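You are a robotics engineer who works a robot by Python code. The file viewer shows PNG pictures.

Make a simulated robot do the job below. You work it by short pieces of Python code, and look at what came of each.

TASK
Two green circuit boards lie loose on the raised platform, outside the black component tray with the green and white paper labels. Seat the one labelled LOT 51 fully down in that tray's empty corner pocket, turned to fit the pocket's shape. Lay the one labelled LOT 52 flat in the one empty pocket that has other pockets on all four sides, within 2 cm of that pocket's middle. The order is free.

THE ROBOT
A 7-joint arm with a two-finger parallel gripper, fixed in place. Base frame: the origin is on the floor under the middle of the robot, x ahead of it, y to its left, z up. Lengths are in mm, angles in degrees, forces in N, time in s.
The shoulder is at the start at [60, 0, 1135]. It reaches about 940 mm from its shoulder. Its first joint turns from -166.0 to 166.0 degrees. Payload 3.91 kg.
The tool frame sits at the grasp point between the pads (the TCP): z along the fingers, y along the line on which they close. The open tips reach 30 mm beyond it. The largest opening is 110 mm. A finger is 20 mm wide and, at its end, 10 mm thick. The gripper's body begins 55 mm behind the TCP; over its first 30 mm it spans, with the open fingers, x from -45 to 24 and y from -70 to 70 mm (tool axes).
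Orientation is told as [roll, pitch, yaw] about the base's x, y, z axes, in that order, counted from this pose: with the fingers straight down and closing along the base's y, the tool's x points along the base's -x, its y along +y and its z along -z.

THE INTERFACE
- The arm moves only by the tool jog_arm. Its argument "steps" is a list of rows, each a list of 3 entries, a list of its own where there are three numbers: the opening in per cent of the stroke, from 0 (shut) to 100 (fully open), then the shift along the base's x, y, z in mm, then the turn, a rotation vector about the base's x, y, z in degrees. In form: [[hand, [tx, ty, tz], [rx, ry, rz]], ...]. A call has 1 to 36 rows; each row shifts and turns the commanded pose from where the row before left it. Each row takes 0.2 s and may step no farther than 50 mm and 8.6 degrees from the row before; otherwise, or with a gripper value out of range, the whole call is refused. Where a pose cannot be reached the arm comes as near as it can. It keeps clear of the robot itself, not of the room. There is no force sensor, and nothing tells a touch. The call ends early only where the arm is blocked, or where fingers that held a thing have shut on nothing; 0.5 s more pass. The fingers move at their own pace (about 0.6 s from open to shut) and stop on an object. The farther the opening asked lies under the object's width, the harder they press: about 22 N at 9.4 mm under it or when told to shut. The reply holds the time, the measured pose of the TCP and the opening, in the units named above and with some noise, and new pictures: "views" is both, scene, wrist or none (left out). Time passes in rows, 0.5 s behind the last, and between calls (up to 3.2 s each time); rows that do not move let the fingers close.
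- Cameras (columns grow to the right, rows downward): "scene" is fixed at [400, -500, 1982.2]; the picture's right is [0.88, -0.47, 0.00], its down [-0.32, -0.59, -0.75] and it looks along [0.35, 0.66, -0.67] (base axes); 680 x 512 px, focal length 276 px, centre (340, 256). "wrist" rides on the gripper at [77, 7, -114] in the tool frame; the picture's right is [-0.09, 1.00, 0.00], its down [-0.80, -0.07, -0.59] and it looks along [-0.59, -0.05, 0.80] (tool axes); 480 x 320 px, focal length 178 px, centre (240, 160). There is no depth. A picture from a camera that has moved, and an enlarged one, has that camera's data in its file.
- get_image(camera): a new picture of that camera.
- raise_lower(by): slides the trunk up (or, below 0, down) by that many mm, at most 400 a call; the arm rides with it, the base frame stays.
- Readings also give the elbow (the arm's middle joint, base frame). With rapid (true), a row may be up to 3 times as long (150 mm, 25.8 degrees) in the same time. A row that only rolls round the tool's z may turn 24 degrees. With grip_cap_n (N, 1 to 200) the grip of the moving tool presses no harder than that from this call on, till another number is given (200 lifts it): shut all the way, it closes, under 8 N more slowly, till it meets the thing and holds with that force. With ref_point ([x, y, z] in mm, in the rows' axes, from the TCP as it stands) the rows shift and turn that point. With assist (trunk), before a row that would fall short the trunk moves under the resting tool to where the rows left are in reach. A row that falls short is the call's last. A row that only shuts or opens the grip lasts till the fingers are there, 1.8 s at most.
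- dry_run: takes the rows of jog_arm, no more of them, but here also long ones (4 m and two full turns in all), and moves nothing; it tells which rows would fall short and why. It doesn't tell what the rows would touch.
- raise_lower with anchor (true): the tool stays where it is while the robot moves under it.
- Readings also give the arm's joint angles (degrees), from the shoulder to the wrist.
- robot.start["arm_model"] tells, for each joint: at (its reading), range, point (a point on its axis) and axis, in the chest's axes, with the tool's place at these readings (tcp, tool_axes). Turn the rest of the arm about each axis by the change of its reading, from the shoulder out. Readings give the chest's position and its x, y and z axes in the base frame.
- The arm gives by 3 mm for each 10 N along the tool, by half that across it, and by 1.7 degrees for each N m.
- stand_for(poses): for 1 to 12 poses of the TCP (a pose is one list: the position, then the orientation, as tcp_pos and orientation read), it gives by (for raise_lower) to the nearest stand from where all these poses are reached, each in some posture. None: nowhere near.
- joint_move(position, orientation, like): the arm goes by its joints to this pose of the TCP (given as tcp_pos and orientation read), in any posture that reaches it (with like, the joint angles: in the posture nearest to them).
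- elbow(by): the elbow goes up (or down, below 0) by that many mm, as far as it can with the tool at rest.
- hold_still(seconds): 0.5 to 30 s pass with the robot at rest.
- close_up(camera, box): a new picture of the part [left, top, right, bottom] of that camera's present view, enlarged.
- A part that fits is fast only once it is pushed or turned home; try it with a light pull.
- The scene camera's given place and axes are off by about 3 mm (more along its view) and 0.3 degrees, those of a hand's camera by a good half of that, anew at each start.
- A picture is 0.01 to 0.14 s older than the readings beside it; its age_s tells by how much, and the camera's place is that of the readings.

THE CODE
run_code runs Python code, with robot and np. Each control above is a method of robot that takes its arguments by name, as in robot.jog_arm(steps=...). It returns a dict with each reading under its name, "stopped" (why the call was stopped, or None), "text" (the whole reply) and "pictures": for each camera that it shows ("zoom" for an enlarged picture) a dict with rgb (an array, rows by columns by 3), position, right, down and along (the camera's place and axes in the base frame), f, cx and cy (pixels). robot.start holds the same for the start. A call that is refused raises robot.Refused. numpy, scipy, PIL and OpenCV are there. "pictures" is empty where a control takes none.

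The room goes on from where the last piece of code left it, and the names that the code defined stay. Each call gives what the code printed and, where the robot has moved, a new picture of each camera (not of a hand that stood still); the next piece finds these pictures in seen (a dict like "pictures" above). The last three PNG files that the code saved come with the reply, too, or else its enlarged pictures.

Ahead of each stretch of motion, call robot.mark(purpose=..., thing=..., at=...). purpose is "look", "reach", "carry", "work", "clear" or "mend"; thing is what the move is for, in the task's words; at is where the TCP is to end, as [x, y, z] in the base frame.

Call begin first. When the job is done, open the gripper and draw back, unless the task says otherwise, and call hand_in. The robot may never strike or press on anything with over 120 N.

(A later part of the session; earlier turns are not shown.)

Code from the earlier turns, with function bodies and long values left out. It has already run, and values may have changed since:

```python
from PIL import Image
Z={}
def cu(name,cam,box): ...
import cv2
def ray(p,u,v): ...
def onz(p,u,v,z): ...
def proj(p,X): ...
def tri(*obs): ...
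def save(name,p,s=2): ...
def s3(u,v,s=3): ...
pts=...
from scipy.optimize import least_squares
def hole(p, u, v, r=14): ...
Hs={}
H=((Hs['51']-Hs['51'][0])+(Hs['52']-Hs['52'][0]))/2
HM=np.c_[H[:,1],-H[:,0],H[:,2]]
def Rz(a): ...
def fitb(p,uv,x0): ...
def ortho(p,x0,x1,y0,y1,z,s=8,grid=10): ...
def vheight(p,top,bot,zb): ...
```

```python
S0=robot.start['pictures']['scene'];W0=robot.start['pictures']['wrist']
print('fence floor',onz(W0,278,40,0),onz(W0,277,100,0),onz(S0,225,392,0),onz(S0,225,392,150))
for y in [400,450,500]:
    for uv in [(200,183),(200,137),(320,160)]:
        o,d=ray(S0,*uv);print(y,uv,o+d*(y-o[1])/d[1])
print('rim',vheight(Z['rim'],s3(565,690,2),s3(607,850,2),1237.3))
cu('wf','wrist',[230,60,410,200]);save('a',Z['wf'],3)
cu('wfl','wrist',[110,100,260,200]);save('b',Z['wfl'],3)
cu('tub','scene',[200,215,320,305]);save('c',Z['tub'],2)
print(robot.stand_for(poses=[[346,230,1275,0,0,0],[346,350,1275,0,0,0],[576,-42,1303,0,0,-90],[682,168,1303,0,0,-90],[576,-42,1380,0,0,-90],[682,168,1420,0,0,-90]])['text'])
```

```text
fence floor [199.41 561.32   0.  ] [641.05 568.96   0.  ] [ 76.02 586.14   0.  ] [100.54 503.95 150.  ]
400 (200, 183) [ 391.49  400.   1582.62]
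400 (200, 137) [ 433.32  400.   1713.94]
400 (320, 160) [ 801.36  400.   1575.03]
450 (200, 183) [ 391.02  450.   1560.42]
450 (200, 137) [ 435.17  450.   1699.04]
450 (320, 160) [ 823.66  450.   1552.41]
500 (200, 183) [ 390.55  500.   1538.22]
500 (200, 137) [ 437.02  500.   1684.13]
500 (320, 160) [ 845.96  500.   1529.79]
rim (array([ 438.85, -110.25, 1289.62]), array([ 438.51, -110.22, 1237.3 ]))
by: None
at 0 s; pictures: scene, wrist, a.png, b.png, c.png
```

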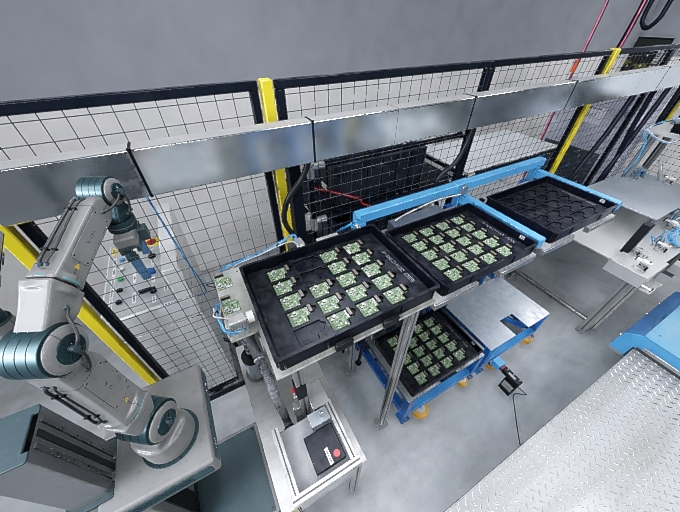

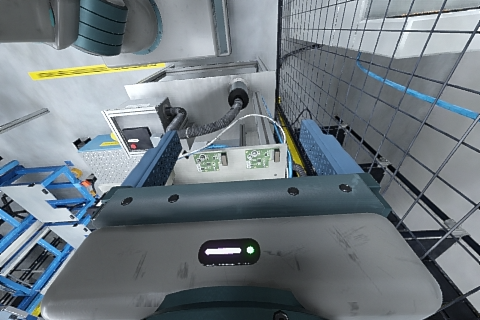

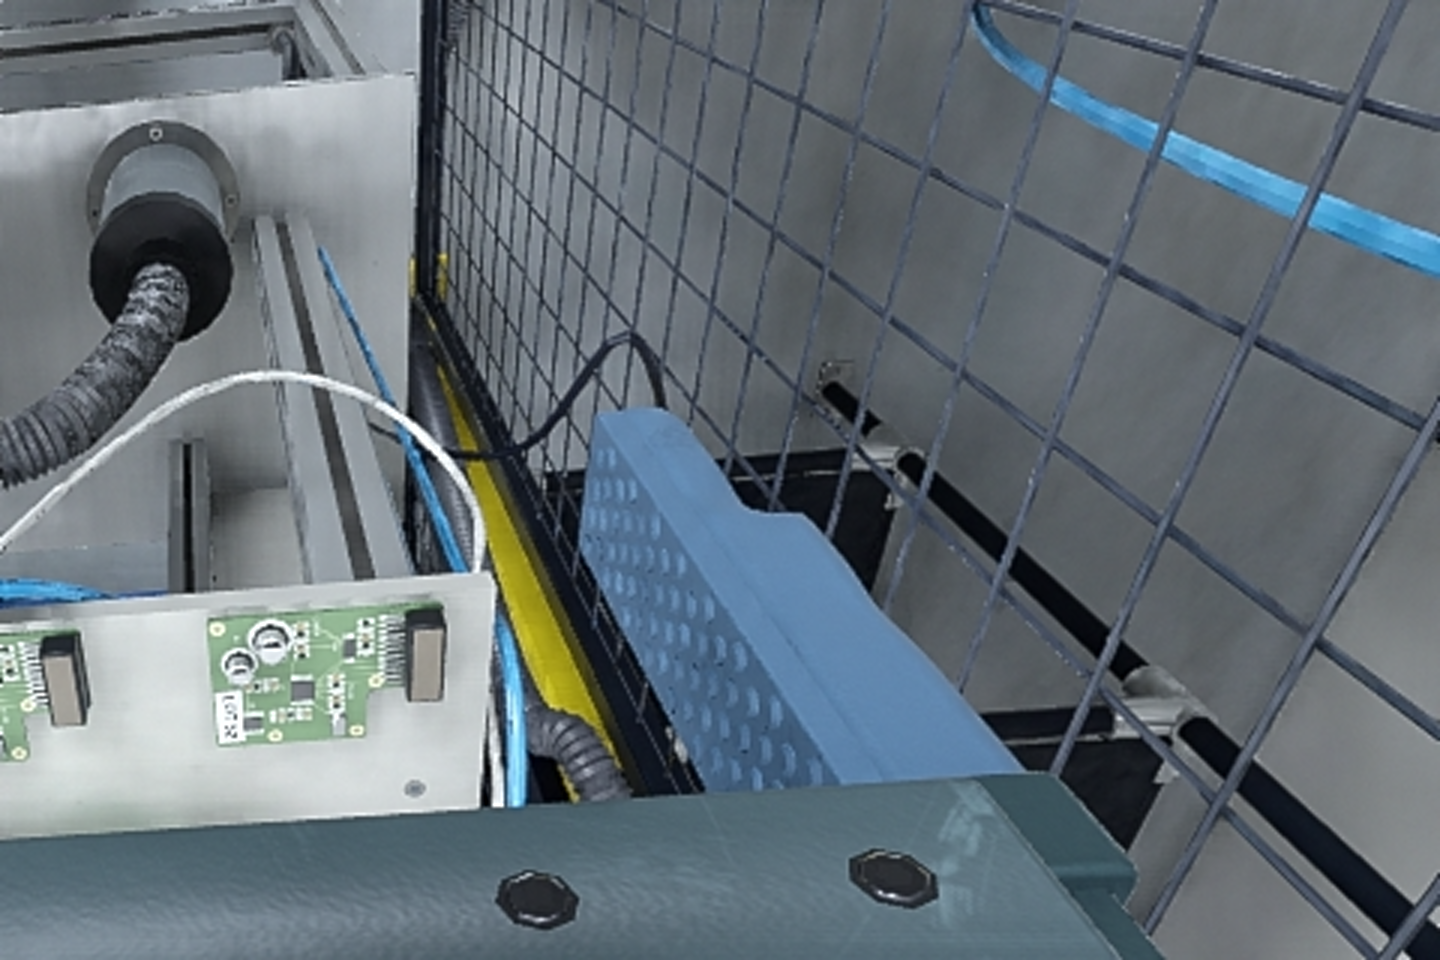

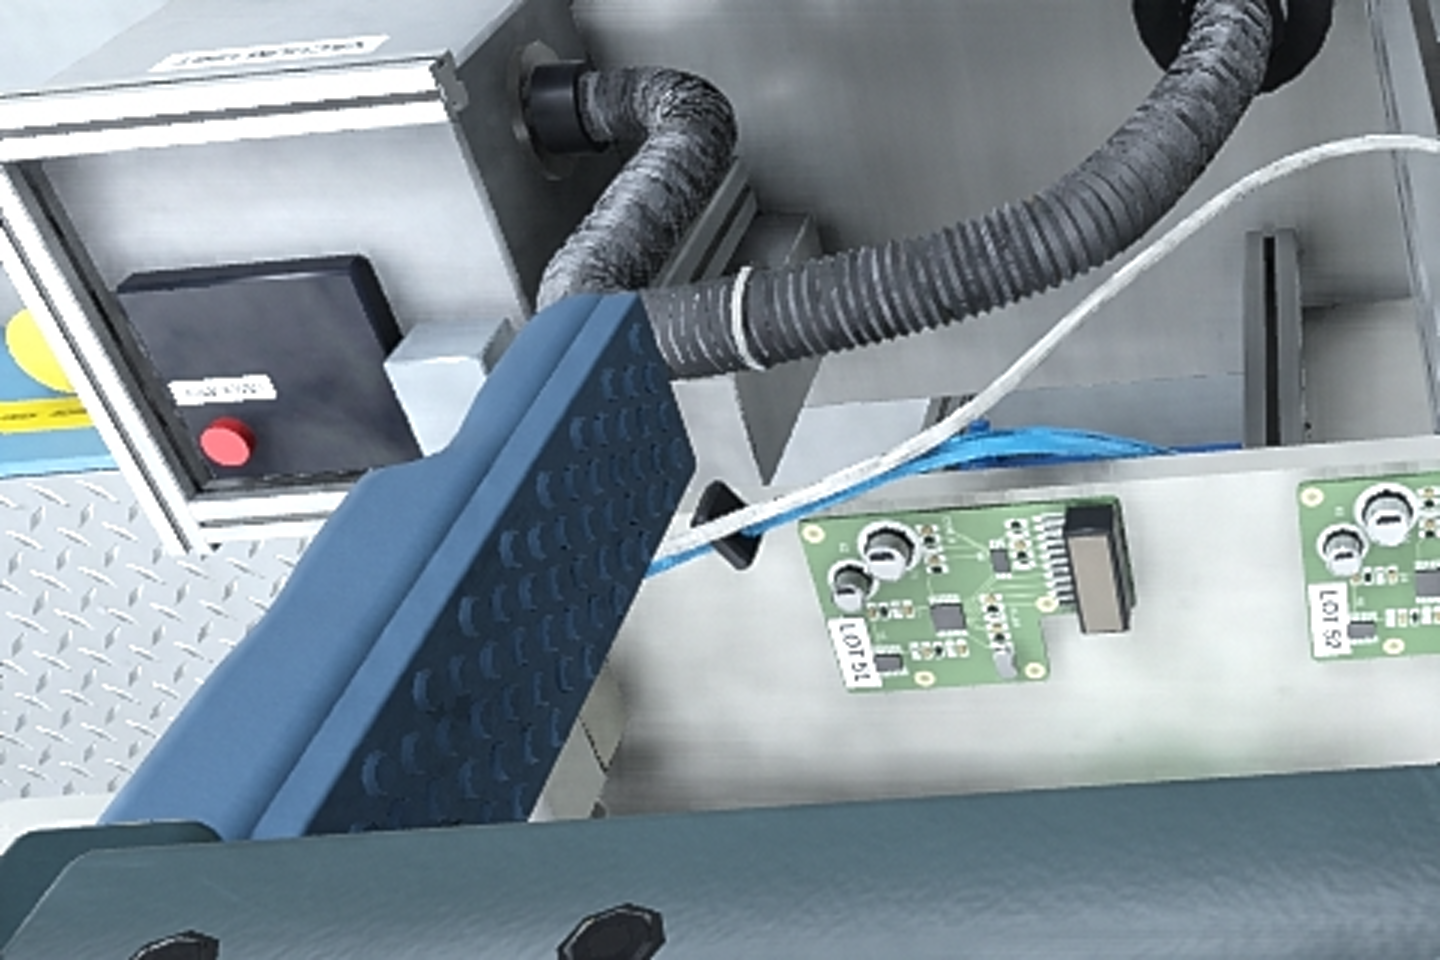

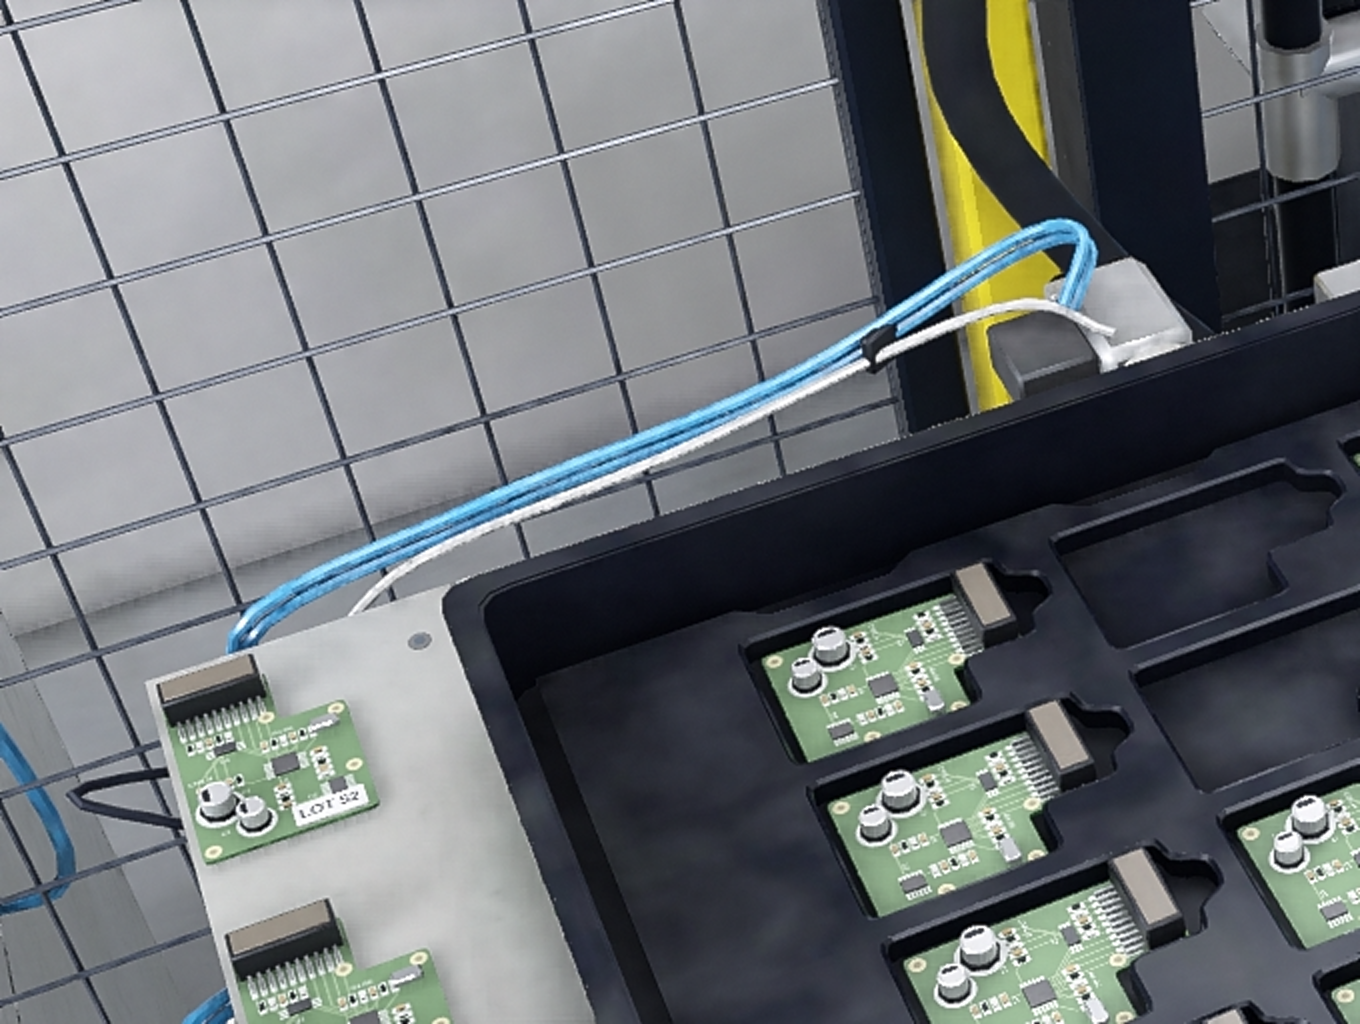

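```python
from scipy.spatial.transform import Rotation as Rot
def eul(R): return Rot.from_matrix(R).as_euler('xyz',degrees=True)
def Rm(e): return Rot.from_euler('xyz',e,degrees=True).as_matrix()
for p in [[346,230,1275,0,0,0],[346,350,1275,0,0,0],[576,-42,1303,0,0,-90],[576,-42,1380,0,0,-90],[684,168,1303,0,0,-90],[684,168,1330,0,0,-90]]+[[x,y,z,0,t,-90] for t in [10,15,20,25,30] for x,y,z in [(684,165,1300),(684,160,1335)]]:
    print(p,robot.stand_for(poses=[p])['text'])
```

```text
[346, 230, 1275, 0, 0, 0] by: 0.0
[346, 350, 1275, 0, 0, 0] by: 0.0
[576, -42, 1303, 0, 0, -90] by: 0.0
[576, -42, 1380, 0, 0, -90] by: 0.0
[684, 168, 1303, 0, 0, -90] by: None
[684, 168, 1330, 0, 0, -90] by: None
[684, 165, 1300, 0, 10, -90] by: None
[684, 160, 1335, 0, 10, -90] by: None
[684, 165, 1300, 0, 15, -90] by: None
[684, 160, 1335, 0, 15, -90] by: None
[684, 165, 1300, 0, 20, -90] by: None
[684, 160, 1335, 0, 20, -90] by: None
[684, 165, 1300, 0, 25, -90] by: None
[684, 160, 1335, 0, 25, -90] by: None
[684, 165, 1300, 0, 30, -90] by: None
[684, 160, 1335, 0, 30, -90] by: None
at 0 s; pictures: scene, wrist
```

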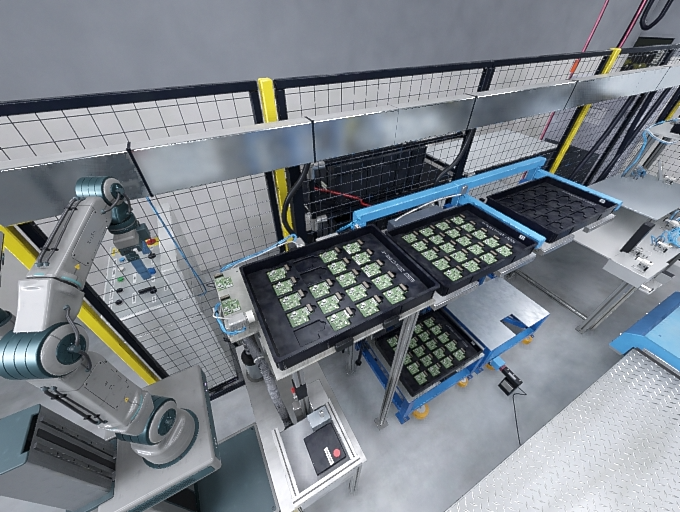

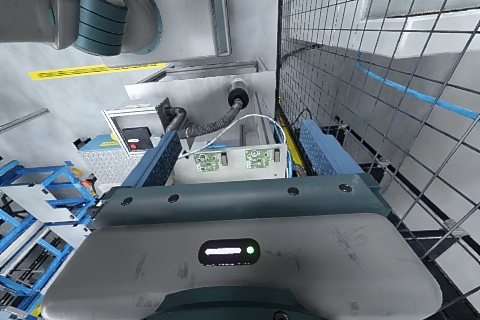

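```python
AM=robot.start['arm_model']
q0=np.array(AM['at']);PT=np.array(AM['point']);AX=np.array(AM['axis']);AX/=np.linalg.norm(AX,axis=1)[:,None];RG=np.array(AM['range'])
T0=np.diag([-1.,1,-1])
def fk(q,cz=1134.8,full=False):
    R=np.eye(3);t=np.zeros(3);P=[]
    for i in range(7):
        P.append(R@PT[i]+t)
        Ri=Rot.from_rotvec(AX[i]*np.radians(q[i]-q0[i])).as_matrix()
        t=t+R@(PT[i]-Ri@PT[i]);R=R@Ri
    c=np.array([0,0,cz])
    if full: return np.array(P)+c
    return R@np.array(AM['tcp'])+t+c,R
def ik(p,R,cz=1134.8,qs=None,m=0):
    best=None
    for s in (qs or [np.array([-15,45,0,20,0,100,0.]),np.array([-15,45,0,20,0,100,90.]),np.array([-15,45,0,20,0,100,-90.])]):
        def f(q):
            a,b=fk(q,cz);return np.r_[a-p,200*Rot.from_matrix(b@R.T).as_rotvec(),0.001*(q-s)]
        r=least_squares(f,np.clip(s,RG[:,0]+m+.01,RG[:,1]-m-.01),bounds=(RG[:,0]+m,RG[:,1]-m),max_nfev=60)
        if best is None or r.cost<best.cost: best=r
    return best.x,np.linalg.norm(best.fun[:6])
print(np.linalg.norm(PT[3]-PT[1]),np.linalg.norm(PT[5]-PT[3]))
for q4 in [2,10,20,30,40]:
    P=fk([0,45,0,q4,0,90,0],full=True);print(q4,np.linalg.norm(P[5]-P[1]),eul(fk([0,45,0,q4,0,90,0])[1]))
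def tcp_of(tip,R): return np.array(tip)+R@np.array([0,0,30.])
for cz in [1134.8,1164.8]:
  print(cz,'51',ik(np.array([576,-42,1303]),Rz(-90),cz),ik(np.array([576,-42,1350]),Rz(-90),cz))
  for lean in [0,5,10,15,20,25]:
    R=Rm([0,-lean,0])
    print(cz,'xlean',lean,ik(tcp_of([684,168,1272],R),R,cz), ik(tcp_of([684,168,1300],R),R,cz)[1])
  for lean in [15,25,35,45]:
    R=Rm([0,lean,-90])
    print(cz,'ylean',lean,ik(tcp_of([684,168,1272],R),R,cz), ik(tcp_of([684,168,1300],R),R,cz)[1])
```

```text
381.8264134394057 351.9546703767404
2 731.0738433569437 [ -0.02 -43.     0.  ]
10 733.6849013324179 [ -0.02 -35.     0.  ]
20 731.9306788679269 [ -0.02 -25.     0.  ]
30 724.6153652364537 [ -0.01 -15.     0.  ]
40 711.7949217306436 [-0.01 -5.    0.01]
1134.8 51 (array([-0.84, 20.37, -7.96, 71.08,  2.76, 88.72, 83.32]), np.float64(3.073875922214211e-05)) (array([-0.05, 21.72, -7.43, 61.28,  2.76, 97.14, 83.49]), np.float64(2.674118748495155e-05))
1134.8 xlean 0 (array([-16.86,  54.35, -15.7 ,  11.85,  14.02, 112.49,  13.4 ]), np.float64(8.88611869479802)) 19.668728161492403
1134.8 xlean 5 (array([-16.16,  46.88,  -2.33,  26.01,   0.46, 102.29,  14.76]), np.float64(7.792727280286665e-06)) 6.704565298341754
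1134.8 xlean 10 (array([-17.43,  39.06,  -3.41,  41.1 ,  -0.41,  90.22,  14.93]), np.float64(2.7473736791943865e-05)) 1.7672103149828895e-05
1134.8 xlean 15 (array([-18.59,  33.81,  -4.02,  51.05,  -1.75,  80.75,  15.59]), np.float64(3.517529850028536e-05)) 3.151275391204715e-05
1134.8 xlean 20 (array([-19.7 ,  29.56,  -4.47,  59.17,  -3.42,  72.13,  16.68]), np.float64(4.087699092651975e-05)) 3.838132443296853e-05
1134.8 xlean 25 (array([-20.8 ,  25.93,  -4.87,  66.26,  -5.46,  63.98,  18.23]), np.float64(4.594936239970311e-05)) 4.38276818467263e-05
1134.8 ylean 15 (array([ -8.66,  49.13,   5.03,  22.94,  11.23, 104.63, 105.03]), np.float64(8.883553209928873e-06)) 8.078721948925626
1134.8 ylean 25 (array([ -3.82,  44.14,   7.51,  35.09,  19.58,  96.49, 102.05]), np.float64(1.9760787692598153e-05)) 4.157421582417886e-05
1134.8 ylean 35 (array([ 3.09, 42.02, 15.54, 43.25, 24.27, 90.36, 99.44]), np.float64(0.00023474528791427339)) 0.00012532752160725798
1134.8 ylean 45 (array([12.25, 42.27, 28.55, 49.9 , 25.77, 84.51, 97.54]), np.float64(0.00031375903978678014)) 0.0009564852403450723
1164.8 51 (array([-1.13, 20.17, -8.1 , 76.28,  2.8 , 83.73, 83.22]), np.float64(3.2920870986825066e-05)) (array([-0.61, 20.7 , -7.81, 67.8 ,  2.76, 91.66, 83.38]), np.float64(2.9392742157156842e-05))
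1164.8 xlean 0 (array([-15.39,  51.81,  -1.51,  21.48,   1.25, 106.72,  14.82]), np.float64(1.570611918401167e-05)) 8.141386752334176
1164.8 xlean 5 (array([-16.62,  42.76,  -2.88,  38.97,   0.71,  93.46,  14.67]), np.float64(2.317433068848646e-05)) 9.99379983911949e-06
1164.8 xlean 10 (array([-17.76,  37.25,  -3.63,  49.33,  -0.38,  83.81,  15.06]), np.float64(3.1973489479654834e-05)) 2.786087643846878e-05
1164.8 xlean 15 (array([-18.86,  32.83,  -4.19,  57.66,  -1.78,  75.13,  15.87]), np.float64(3.802629371981094e-05)) 3.5389194424446645e-05
1164.8 xlean 20 (array([-19.97,  29.06,  -4.67,  64.88,  -3.5 ,  66.93,  17.1 ]), np.float64(4.3180435149728835e-05)) 4.1041716115026994e-05
1164.8 xlean 25 (array([-21.23,  25.8 ,  -5.33,  71.38,  -5.53,  59.03,  18.77]), np.float64(0.00042399367142772305)) 4.609690928819523e-05
1164.8 ylean 15 (array([ -8.61,  44.35,   3.32,  37.25,  12.45,  95.42, 102.45]), np.float64(1.9912244965154005e-05)) 5.925463414143209e-06
1164.8 ylean 25 (array([-3.52, 41.87,  6.85, 44.28, 20.14, 90.16, 99.24]), np.float64(0.0005168409162886862)) 2.043581358991627e-05
1164.8 ylean 35 (array([ 3.42, 40.83, 14.45, 50.28, 25.38, 85.45, 96.17]), np.float64(0.0003203421061281127)) 0.00024304395203253852
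1164.8 ylean 45 (array([12.63, 41.77, 26.98, 55.54, 27.36, 80.62, 93.93]), np.float64(0.0015148478251137097)) 0.000303649566632841
at 0 s; pictures: none, as the robot has not moved
```

```python
p0=np.array(robot.start['tcp_pos'])
def dry(poses,p=p0,R=np.eye(3)):
    rows=[]
    for a,b in poses:
        rows.append([30,(np.array(a)-p).tolist(),Rot.from_matrix(b@R.T).as_rotvec(degrees=True).tolist()]);p=np.array(a);R=b
    return robot.dry_run(steps=rows)['text']
for lean in [5,10,15,20,25]:
    R=Rm([0,-lean,0])
    print('x',lean,[robot.stand_for(poses=[list(tcp_of([684,168,z],R))+list(eul(R))])['text'] for z in (1272,1300,1330)])
for lean in [10,15]:
    R=Rm([0,-lean,0]);Rg=Rz(90)@R
    print('x',lean,dry([(tcp_of([346,350,1245],Rg),Rg),(tcp_of([346,350,1330],Rg),Rg),(tcp_of([560,200,1330],R),R),(tcp_of([684,168,1300],R),R),(tcp_of([684,168,1272],R),R)]))
for lean in [15,25,35]:
    R=Rm([0,lean,-90]);Rg=Rz(90)@R
    print('y',lean,dry([(tcp_of([346,350,1245],Rg),Rg),(tcp_of([346,350,1330],Rg),Rg),(tcp_of([560,200,1330],R),R),(tcp_of([684,168,1300],R),R),(tcp_of([684,168,1272],R),R)]))
```

```text
x 5 ['by: None', 'by: None', 'by: None']
x 10 ['by: None', 'by: None', 'by: None']
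x 15 ['by: 0.0', 'by: None', 'by: None']
x 20 ['by: 0.0', 'by: 0.0', 'by: None']
x 25 ['by: 0.0', 'by: 0.0', 'by: 0.0']
x 10 every row is in reach
x 15 every row is in reach
y 15 would fall short: row 4 (row 4: joint 6 at its end (1 is at the shoulder); short by 17.0 mm and 0.0 degrees; another posture of the arm reaches the last pose; with assist the robot looks for a place from which the rows are in reach)
y 25 every row is in reach
y 35 every row is in reach
at 0 s; pictures: scene, wrist
```

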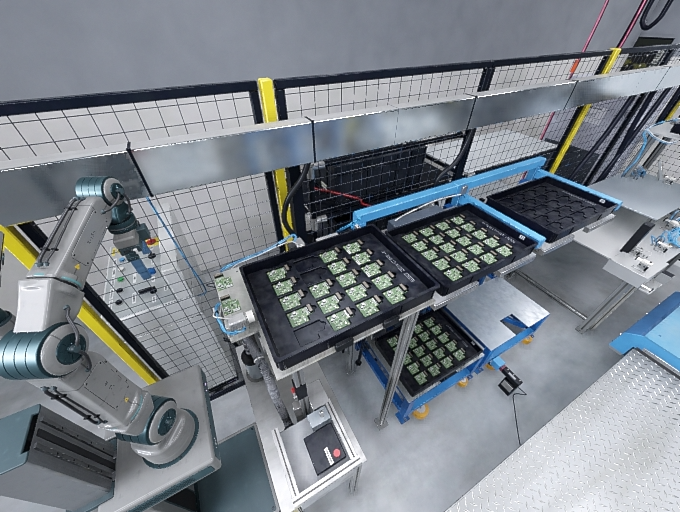

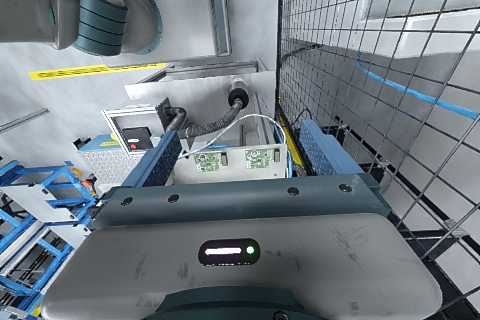

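```python
from scipy.spatial.transform import Slerp
from scipy.ndimage import gaussian_filter1d
LEAN=23
RG_=Rm([0,LEAN,0]);RP_=Rm([0,LEAN,-90])
def tcp_from_corner(c,R): # c: the low corner of the finger tips (on the mid-plane)
    return np.array(c,float)+R@np.array([-10,0,30.])
def plan(p,R,ways,hand,hand0=None,v=42,w=7.5,blend=12,nmin=2):
    P=[np.array(p,float)]+[np.array(a,float) for a,b in ways];Rs=[R]+[b for a,b in ways]
    V=[Rot.from_matrix(r@R.T).as_rotvec(degrees=True) for r in Rs]
    K=np.c_[np.array(P),np.array(V)]
    L=np.r_[0,np.cumsum([max(np.linalg.norm(d[:3])/v,np.linalg.norm(d[3:])/w,1e-3) for d in np.diff(K,axis=0)])]
    s=np.linspace(0,L[-1],801);D=np.array([np.interp(s,L,K[:,i]) for i in range(6)]).T
    if len(ways)>1 and blend:
        E=np.r_[2*D[0]-D[:0:-1],D,2*D[-1]-D[-2::-1]]
        D=gaussian_filter1d(E,blend/v/L[-1]*800,axis=0)[800:1601]
    n=max(nmin,int(np.ceil(L[-1]+2)))
    wt=np.minimum(1,np.minimum(np.arange(n)+0.6,n-np.arange(n)-0.5)/2.0);c=np.r_[0,np.cumsum(wt)]/wt.sum()*L[-1]
    Q=np.array([np.interp(c,s,D[:,i]) for i in range(6)]).T
    rows=[]
    for i in range(n):
        dr=(Rot.from_rotvec(Q[i+1,3:],degrees=True)*Rot.from_rotvec(Q[i,3:],degrees=True).inv()).as_rotvec(degrees=True)
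        h=hand if hand0 is None else hand0+(hand-hand0)*min(1,(i+1)/max(1,n-2))
        rows.append([float(h),(Q[i+1,:3]-Q[i,:3]).tolist(),dr.tolist()])
    return rows,Q
g51=tcp_from_corner([350,230,1244],RG_);g52=tcp_from_corner([350,350,1244],RG_)
d51=tcp_from_corner([577,-45,1269],RP_);d52=tcp_from_corner([683,165,1269],RP_)
up=lambda p,h:p+np.array([0,0,h])
print(g51,d51,d52)
print(dry([(up(g51,35),RG_),(g51,RG_),(up(g51,90),RG_),(up(d51,60),RP_),(d51,RP_),(up(d51,60),RP_),(up(g52,80),RG_),(g52,RG_),(up(g52,85),RG_),(up(d52,58)+[-110,40,0],RP_),(up(d52,28),RP_),(d52,RP_)]))
for i in range(4):
    r=robot.get_image(camera='wrist');p=r['pictures']['wrist'];print(r.keys(),p['position'],p['along']*100,p['right']*100)
```

```text
[ 352.52  230.   1275.52] [ 577.    -47.52 1300.52] [ 683.    162.48 1300.52]
every row is in reach
dict_keys(['stopped', 'text', 'taken', 'pictures']) [ 107.6  289.1 1578.6] [ 59.11  -5.27 -80.49] [ 8.86 99.61 -0.01]
dict_keys(['stopped', 'text', 'taken', 'pictures']) [ 107.6  289.1 1578.6] [ 59.11  -5.27 -80.49] [ 8.86 99.61 -0.01]
dict_keys(['stopped', 'text', 'taken', 'pictures']) [ 107.6  289.1 1578.6] [ 59.11  -5.27 -80.49] [ 8.86 99.61 -0.01]
dict_keys(['stopped', 'text', 'taken', 'pictures']) [ 107.6  289.1 1578.6] [ 59.11  -5.27 -80.49] [ 8.86 99.61 -0.01]
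at 0 s; pictures: scene, wrist
```

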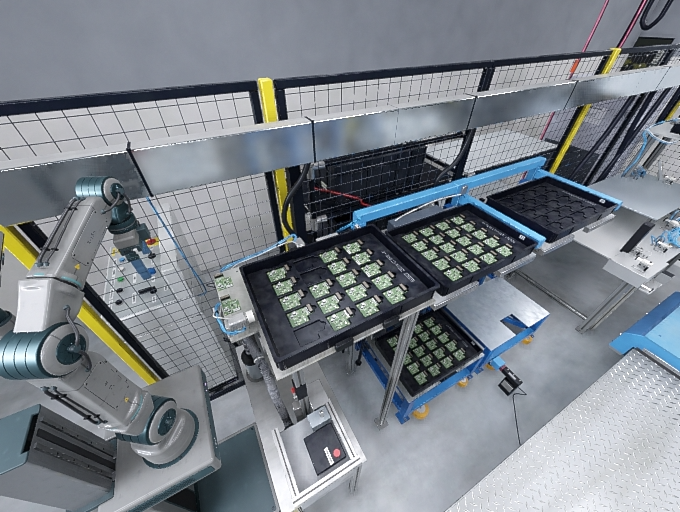

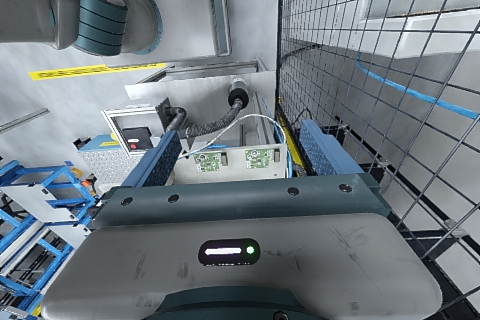

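```python
cu('f0R','wrist',[280,105,340,145]);cu('f0L','wrist',[145,115,205,155]);cu('sf0','scene',[125,240,175,285])
cmd={'p':np.array([184.0,282.3,1463.1]),'R':np.eye(3),'h':100}
LOG=[robot.start]
def go(ways,hand=None,ramp=False,extra=[],**kw):
    jk={k:kw.pop(k) for k in list(kw) if k in('grip_cap_n','assist')}
    hand=cmd['h'] if hand is None else hand
    rows,Q=plan(cmd['p'],cmd['R'],ways,hand,cmd['h'] if ramp else None,**kw)
    r=robot.jog_arm(steps=rows+extra,**jk)
    cmd.update(p=np.array(ways[-1][0],float),R=ways[-1][1],h=extra[-1][0] if extra else hand);LOG.append(r)
    print(len(rows),'rows; cmd',cmd['p'],eul(cmd['R']));print(r['text']);return r
tgt=up(g51,25)
robot.mark(purpose='reach',thing='circuit board LOT 51',at=g51.tolist())
r=go([(up(g51,75)+[-15,5,0],RG_),(tgt,RG_)],hand=20,ramp=True,blend=20)
```

```text
8 rows; cmd [ 352.52  230.   1300.52] [ 0. 23.  0.]
t: 2.1
tcp_pos: [353.7, 228.3, 1300.4]
orientation: [0.0, 23.1, 0.0]
width: 21.6
joint angles: [-37.5, 7.4, -6.7, 91.7, 12.6, 100.8, 30.9]
elbow: [130.5, 48.8, 1504.9]
joints allow a turn about the tool's z of: [140.0, -200.0]
trunk travel left (down, up): [-580.0, 30.0]
chest position: [0.9, 0.9, 1134.8]
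chest axes: [[1.0, 0.0, 0.0], [0.0, 1.0, -0.0002], [0.0, 0.0002, 1.0]]
at 2 s; pictures: scene, wrist, 065_zoom.png, 066_zoom.png, 067_zoom.png
```

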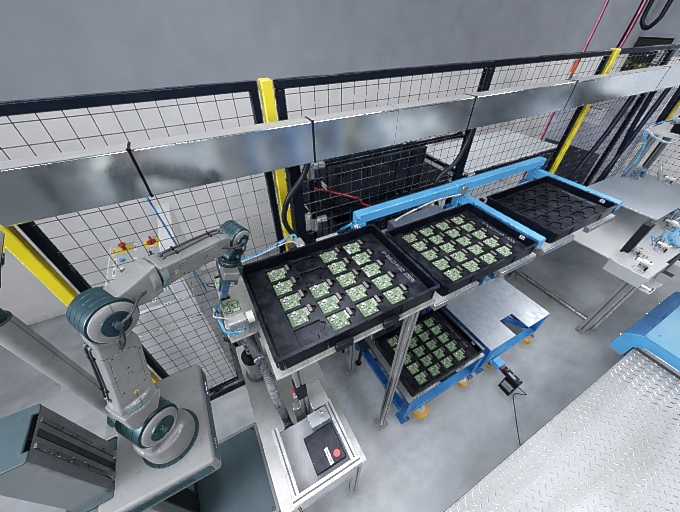

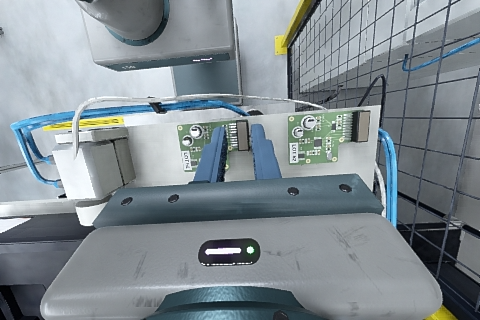

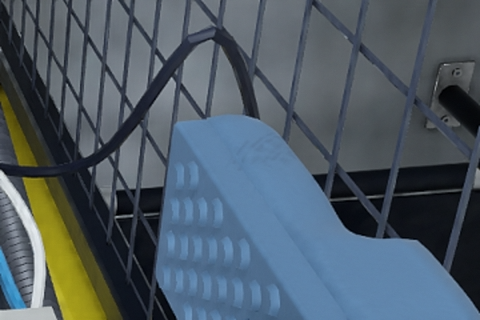

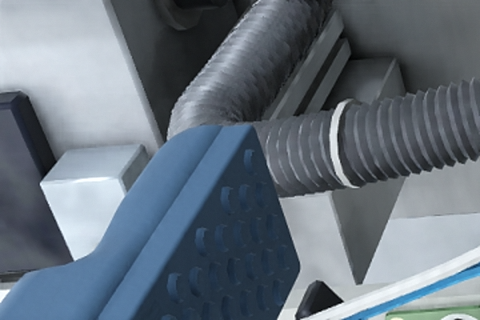

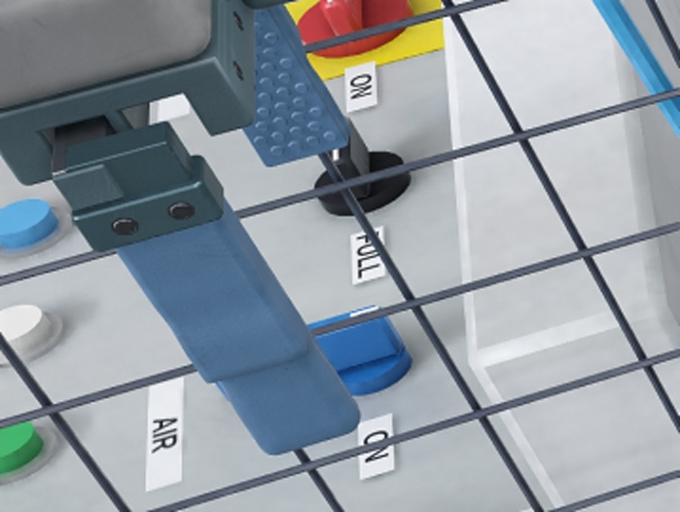

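```python
cu('w1a','wrist',[172,112,268,176]);cu('w1b','wrist',[280,104,376,168]);cu('s1','scene',[208,280,256,320])
save('a',Z['w1a'],3);save('b',Z['w1b'],3);save('c',Z['s1'],2)
CAMT=np.array([77,7,-114.])
def camR(p): 
    R=np.array([p['right'],p['down'],p['along']]).T;u,s,v=np.linalg.svd(R);return u@v
print(Z['w1a']['position'],seen['wrist']['position'], r['tcp_pos']+Rm(r['orientation'])@T0@CAMT, W0['position'],p0+Rm(robot.start['orientation'])@T0@CAMT)
print(eul(camR(Z['w1a'])@camR(W0).T))
print(fk(r['joint angles'])[0],fk(robot.start['joint angles'])[0],r['joint angles'],r['tcp_pos'])
```

```text
[ 326.1  235.2 1437. ] [ 326.1  235.2 1437. ] [ 327.6   235.3  1435.47] [ 107.6  289.1 1578.6] [ 106.91  289.73 1577.  ]
[-0.02 22.92  0.15]
[ 352.84  228.8  1300.46] [ 184.18  281.44 1463.25] [-37.5, 7.4, -6.7, 91.7, 12.6, 100.8, 30.9] [353.7, 228.3, 1300.4]
at 2 s; pictures: a.png, b.png, c.png
```

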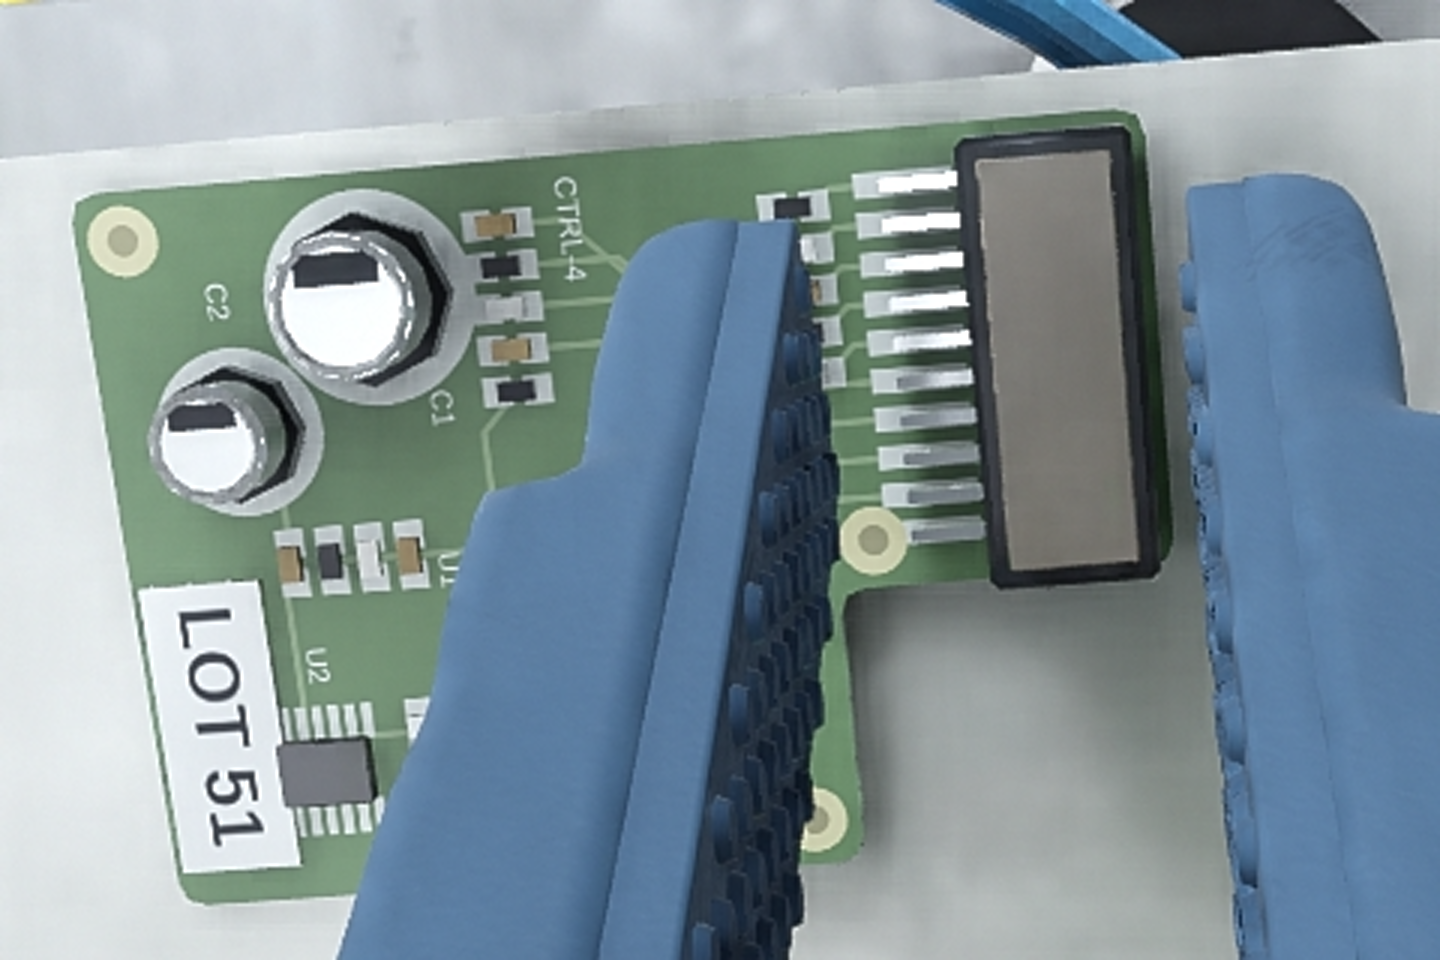

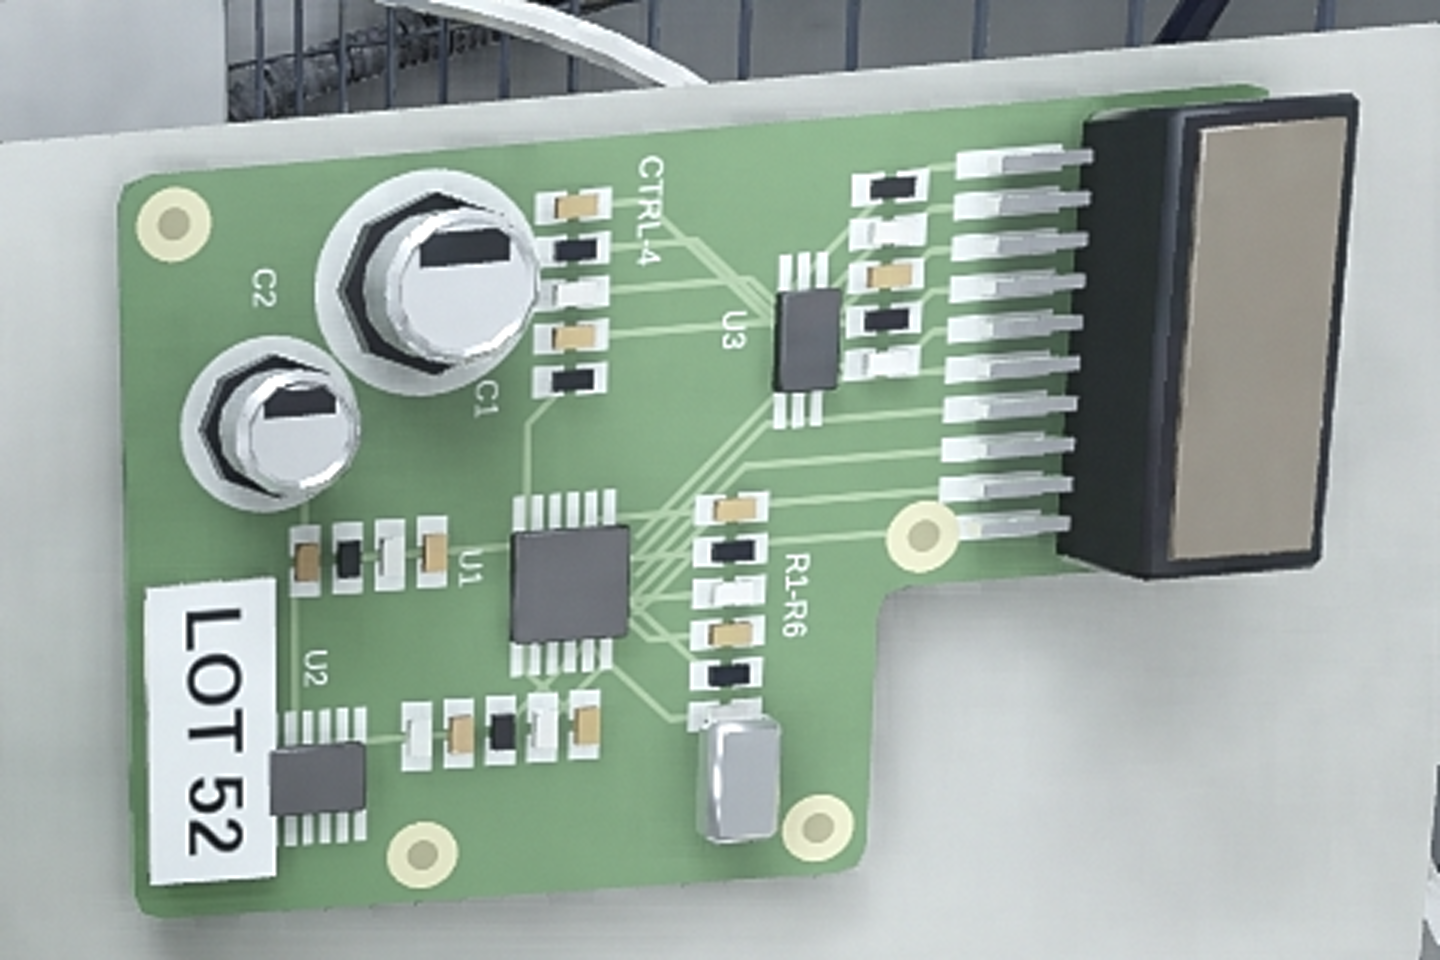

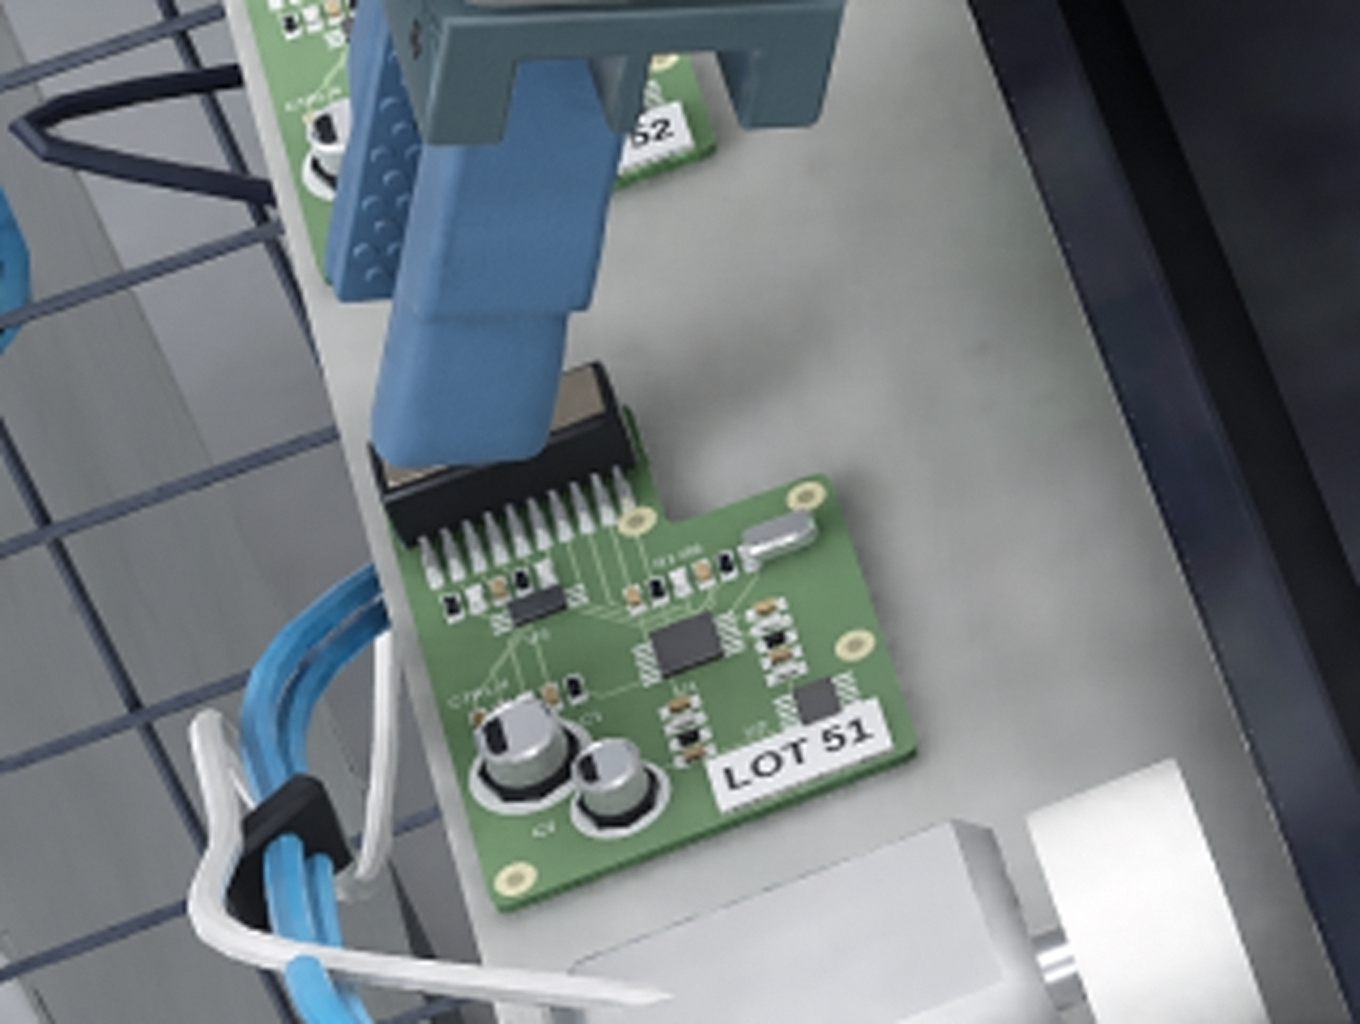

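```python
POSES={0:(robot.start,W0),1:(r,Z['w1a'])}
OBS=[] # (pose index or None, cam, picture, name, uv)
def add(pi,cam,pic,name,uv,s=1,hr=0,sig=1.0):
    uv=s3(*uv,s)
    if hr: 
        uv2=hole(Z[pic],*uv,hr)
        if np.hypot(uv2[0]-uv[0],uv2[1]-uv[1])<1.5: uv=uv2
    OBS.append((pi,cam,pic,name,np.array(uv),sig))
for k in ['51','52']:
    for i,(a,b) in enumerate(pts[k][:4]):
        add(0,'s','s'+k,f'{k}h{i}',a,1,16);add(0,'w','w0',f'{k}h{i}',b,3,7,0.5)
for i,(a,b) in enumerate([((151,131),(535,416)),((285,86),(562,559)),((294,112),(506,563)),((160,158),(480,420))]):
    add(0,'s','s51',f'51t{i}',a,1,0,2);add(0,'w','w0',f'51t{i}',b,3)
for i,(a,b) in enumerate([((182,130),(1316,360)),((307,91),(1313,508)),((315,114),(1255,511)),((190,155),(1256,363))]):
    add(0,'s','s52',f'52t{i}',a,1,0,2);add(0,'w','w0',f'52t{i}',b,3)
for n,uv in [('51h0',(122,241)),('51h2',(815,820)),('51h3',(873,540)),('51t0',(1111,149)),('51t1',(1139,563)),('51t2',(1008,571)),('51t3',(975,159))]: add(1,'w','w1a',n,uv,3,0,0.6)
for n,uv in [('52h0',(173,224)),('52h1',(422,855)),('52h2',(818,828)),('52h3',(922,536)),('52t0',(1346,117)),('52t1',(1311,552)),('52t2',(1169,560)),('52t3',(1199,127))]: add(1,'w','w1b',n,uv,3,0,0.6)
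add(0,'w','f0R','F++',(174,122),sig=2);add(0,'w','f0L','F+-',(252,124),sig=2);add(0,'w','f0L','F--',(299,272),sig=3)
add(1,'w','w1a','F+-',(795,221),3);add(1,'w','w1a','F++',(1187,186),3)
add(0,'s','sf0','F++',(268,167),sig=2);add(0,'s','sf0','F-+',(349,146),sig=2);add(1,'s','s1','F++',(339,302),2,sig=2)
rv=lambda v:Rot.from_rotvec(v,degrees=True).as_matrix()
lg=lambda R:Rot.from_matrix(R).as_rotvec(degrees=True)
RS=camR(S0);PS=np.array(S0['position']);RM=T0.T@camR(W0);PM=T0.T@(W0['position']-np.array([184.1,282,1463.1]))
def pr(p,C,R,X):
    c=(X-C)@R;return np.array([p['cx']+p['f']*c[0]/c[2],p['cy']+p['f']*c[1]/c[2]])
OFF=0.5
def BA(verbose=True):
    global SOL
    names=sorted({o[3] for o in OBS if o[3][0]!='F'});ids=sorted(POSES)
    X0=[]
    for n in names:
        ob=[(Z[o[2]],*o[4]) for o in OBS if o[3]==n];X0.append(tri(*ob)[0])
    def un(x):
        d={'s':(PS+x[:3],rv(x[3:6])@RS),'mg':(PM+x[6:9],rv(x[9:12])@RM)}
        d['mt']=(d['mg'][0]+x[12:15],rv(x[15:18])@d['mg'][1]);d['F']=x[18:21];d['T']={};d['C']={}
        for j,i in enumerate(ids):
            e=x[21+6*j:27+6*j];rd=POSES[i][0]
            p=np.array(rd['tcp_pos'])+e[:3];R=rv(e[3:])@Rm(rd['orientation'])@T0
            d['T'][i]=(p,R);d['C'][i]=(p+R@d['mt'][0],R@d['mt'][1])
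        d['X']=dict(zip(names,x[21+6*len(ids):].reshape(-1,3)));return d
    def f(x):
        d=un(x);res=[]
        for pi,cam,pic,n,uv,sig in OBS:
            if n[0]=='F':
                sx=1 if n[1]=='+' else -1;sy=1 if n[2]=='+' else -1
                p,R=d['T'][pi];X=p+R@np.array([sx*(10+d['F'][0]),sy*(POSES[pi][0]['width']/2+d['F'][1]),30+d['F'][2]])
            else: X=d['X'][n]
            res.append((pr(Z[pic],*(d['s'] if cam=='s' else d['C'][pi]),X)-uv-OFF)/sig)
        res+=[x[:3]/3.5,x[3:6]/.3,x[6:9]/3,x[9:12]/.5,x[12:15]/1.7,x[15:18]/.17,x[18:21]/[.7,1,.5]]
        for j,i in enumerate(ids):
            e=x[21+6*j:27+6*j];p,R=d['T'][i];g=POSES[i][1]
            res+=[e[:3]/.5,e[3:]/.08,(p+R@d['mg'][0]-g['position'])/.3,lg(R@d['mg'][1]@camR(g).T)/.04]
        return np.concatenate(res)
    s=least_squares(f,np.r_[np.zeros(21+6*len(ids)),np.ravel(X0)],method='lm')
    SOL=un(s.x);e=s.fun[:2*len(OBS)].reshape(-1,2)
    print('cost',s.cost,'n',len(s.fun)-len(s.x));print(s.x[:21].reshape(-1,3));print(s.x[21:21+6*len(ids)].reshape(-1,6))
    print([(o[2],o[3],a.round(1)) for o,a in zip(OBS,e) if np.abs(a).max()>1.5])
    if verbose:
        for n in names: print(n,SOL['X'][n])
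BA()
def cal(p,pi=None):
    C,R=SOL['s'] if pi is None else SOL['C'][pi]
    q=dict(p);q.update(position=C,right=R[:,0],down=R[:,1],along=R[:,2],cx=p['cx']-OFF,cy=p['cy']-OFF);return q
print(SOL['T'][1][0],eul(SOL['T'][1][1]@T0))
```

```text
cost 19.052516158751676 n 74
[[ 1.49  1.99  1.71]
 [ 0.18  0.02 -0.06]
 [ 1.22 -0.34  0.31]
 [ 0.04 -0.09 -0.11]
 [ 1.02  1.85  0.37]
 [ 0.16 -0.07  0.28]
 [-0.28  0.78 -0.05]]
[[ 0.9  -0.56  0.31  0.    0.07 -0.02]
 [-0.79  0.35  0.05 -0.01 -0.08  0.03]]
[]
51h0 [ 331.29  163.77 1242.78]
51h1 [ 378.25  181.14 1242.68]
51h2 [ 378.37  209.69 1242.67]
51h3 [ 357.37  216.15 1242.58]
51t0 [ 330.33  235.85 1253.75]
51t1 [ 358.58  235.7  1253.42]
51t2 [ 358.41  226.59 1253.86]
51t3 [ 330.27  226.76 1254.03]
52h0 [ 331.44  283.6  1242.91]
52h1 [ 378.39  300.99 1242.83]
52h2 [ 378.41  329.42 1242.94]
52h3 [ 357.41  335.79 1243.15]
52t0 [ 330.5   355.41 1254.17]
52t1 [ 358.72  355.77 1253.76]
52t2 [ 358.58  346.62 1253.7 ]
52t3 [ 330.39  346.44 1253.87]
[ 352.91  228.65 1300.45] [-0.01 23.02  0.03]
at 2 s; pictures: none, as the robot has not moved
```

```python
X=SOL['X']
pb=cal(Z['w1b'],1);zb=1242.9
h=np.array([onz(pb,*s3(*uv),zb) for uv in [(173,224),(422,855),(818,828),(922,536)]]);print(h-h[0])
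print('outline',np.array([onz(pb,*s3(*uv),zb) for uv in [(150,173),(1240,85),(120,215),(140,890),(170,918),(840,873),(864,850),(880,610),(910,586)]])-h[0])
pa=cal(Z['w1a'],1);h1=onz(pa,*s3(122,241),1242.7)
print('outline51',np.array([onz(pa,*s3(*uv),1242.7) for uv in [(105,192),(1110,110),(74,215),(180,880),(1142,135),(1172,545),(862,840),(880,589)]])-h1)
print('conn',np.array([onz(pa,*s3(*uv),1253) for uv in [(954,150),(990,575),(1131,138),(1161,565)]]))
H=h-h[0];HM=np.c_[H[:,1],-H[:,0],H[:,2]]
for n,uv in [('pk',[(219,276),(451,466),(633,387),(617,266)]),('nb',[(310,548),(637,791),(856,688),(815,532)]),('pk2',[(602,776),(823,933),(985,869),(964,768)])]:
    uv=np.array([hole(Z[n],*s3(*a,2),13) for a in uv])
    print(n,fitb(cal(Z[n]),uv,[500,100,1240,0]))
print(vheight(cal(Z['pk']),s3(882,363,2),s3(885,406,2),1264))
Image.fromarray(ortho(cal(Z['pk']),490,610,-90,60,1274.5,s=9,grid=5)).save('a.png')
```

```text
[[ 0.    0.    0.  ]
 [46.93 17.42  0.  ]
 [46.97 45.88  0.  ]
 [26.02 52.26  0.  ]]
outline [[-3.6  -1.53  0.  ]
 [-3.34 71.93  0.  ]
 [-0.92 -3.65  0.  ]
 [48.11 -3.15  0.  ]
 [50.43 -0.99  0.  ]
 [50.5  47.59  0.  ]
 [48.88 49.23  0.  ]
 [31.14 49.58  0.  ]
 [29.56 51.6   0.  ]]
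outline51 [[-3.56 -0.67  0.  ]
 [-3.37 72.19  0.  ]
 [-2.12 -3.22  0.  ]
 [48.36 -3.38  0.  ]
 [-1.46 74.32  0.  ]
 [28.1  74.4   0.  ]
 [48.92 49.43  0.  ]
 [29.75 52.63  0.  ]]
conn [[ 329.56  225.3  1253.  ]
 [ 358.75  225.24 1253.  ]
 [ 329.74  237.24 1253.  ]
 [ 358.94  237.21 1253.  ]]
pk (array([ 507.32,   42.81, 1269.96,    0.01]), np.float64(0.21686824809466998))
nb (array([ 612.42,  -26.9 , 1268.04,    0.3 ]), np.float64(0.16285157936448513))
pk2 (array([ 613.43,  112.98, 1269.22,   -0.35]), np.float64(0.3144970163780272))
(array([ 585.62,  -20.55, 1274.48]), array([ 585.52,  -20.51, 1264.  ]))
at 2 s; pictures: a.png
```

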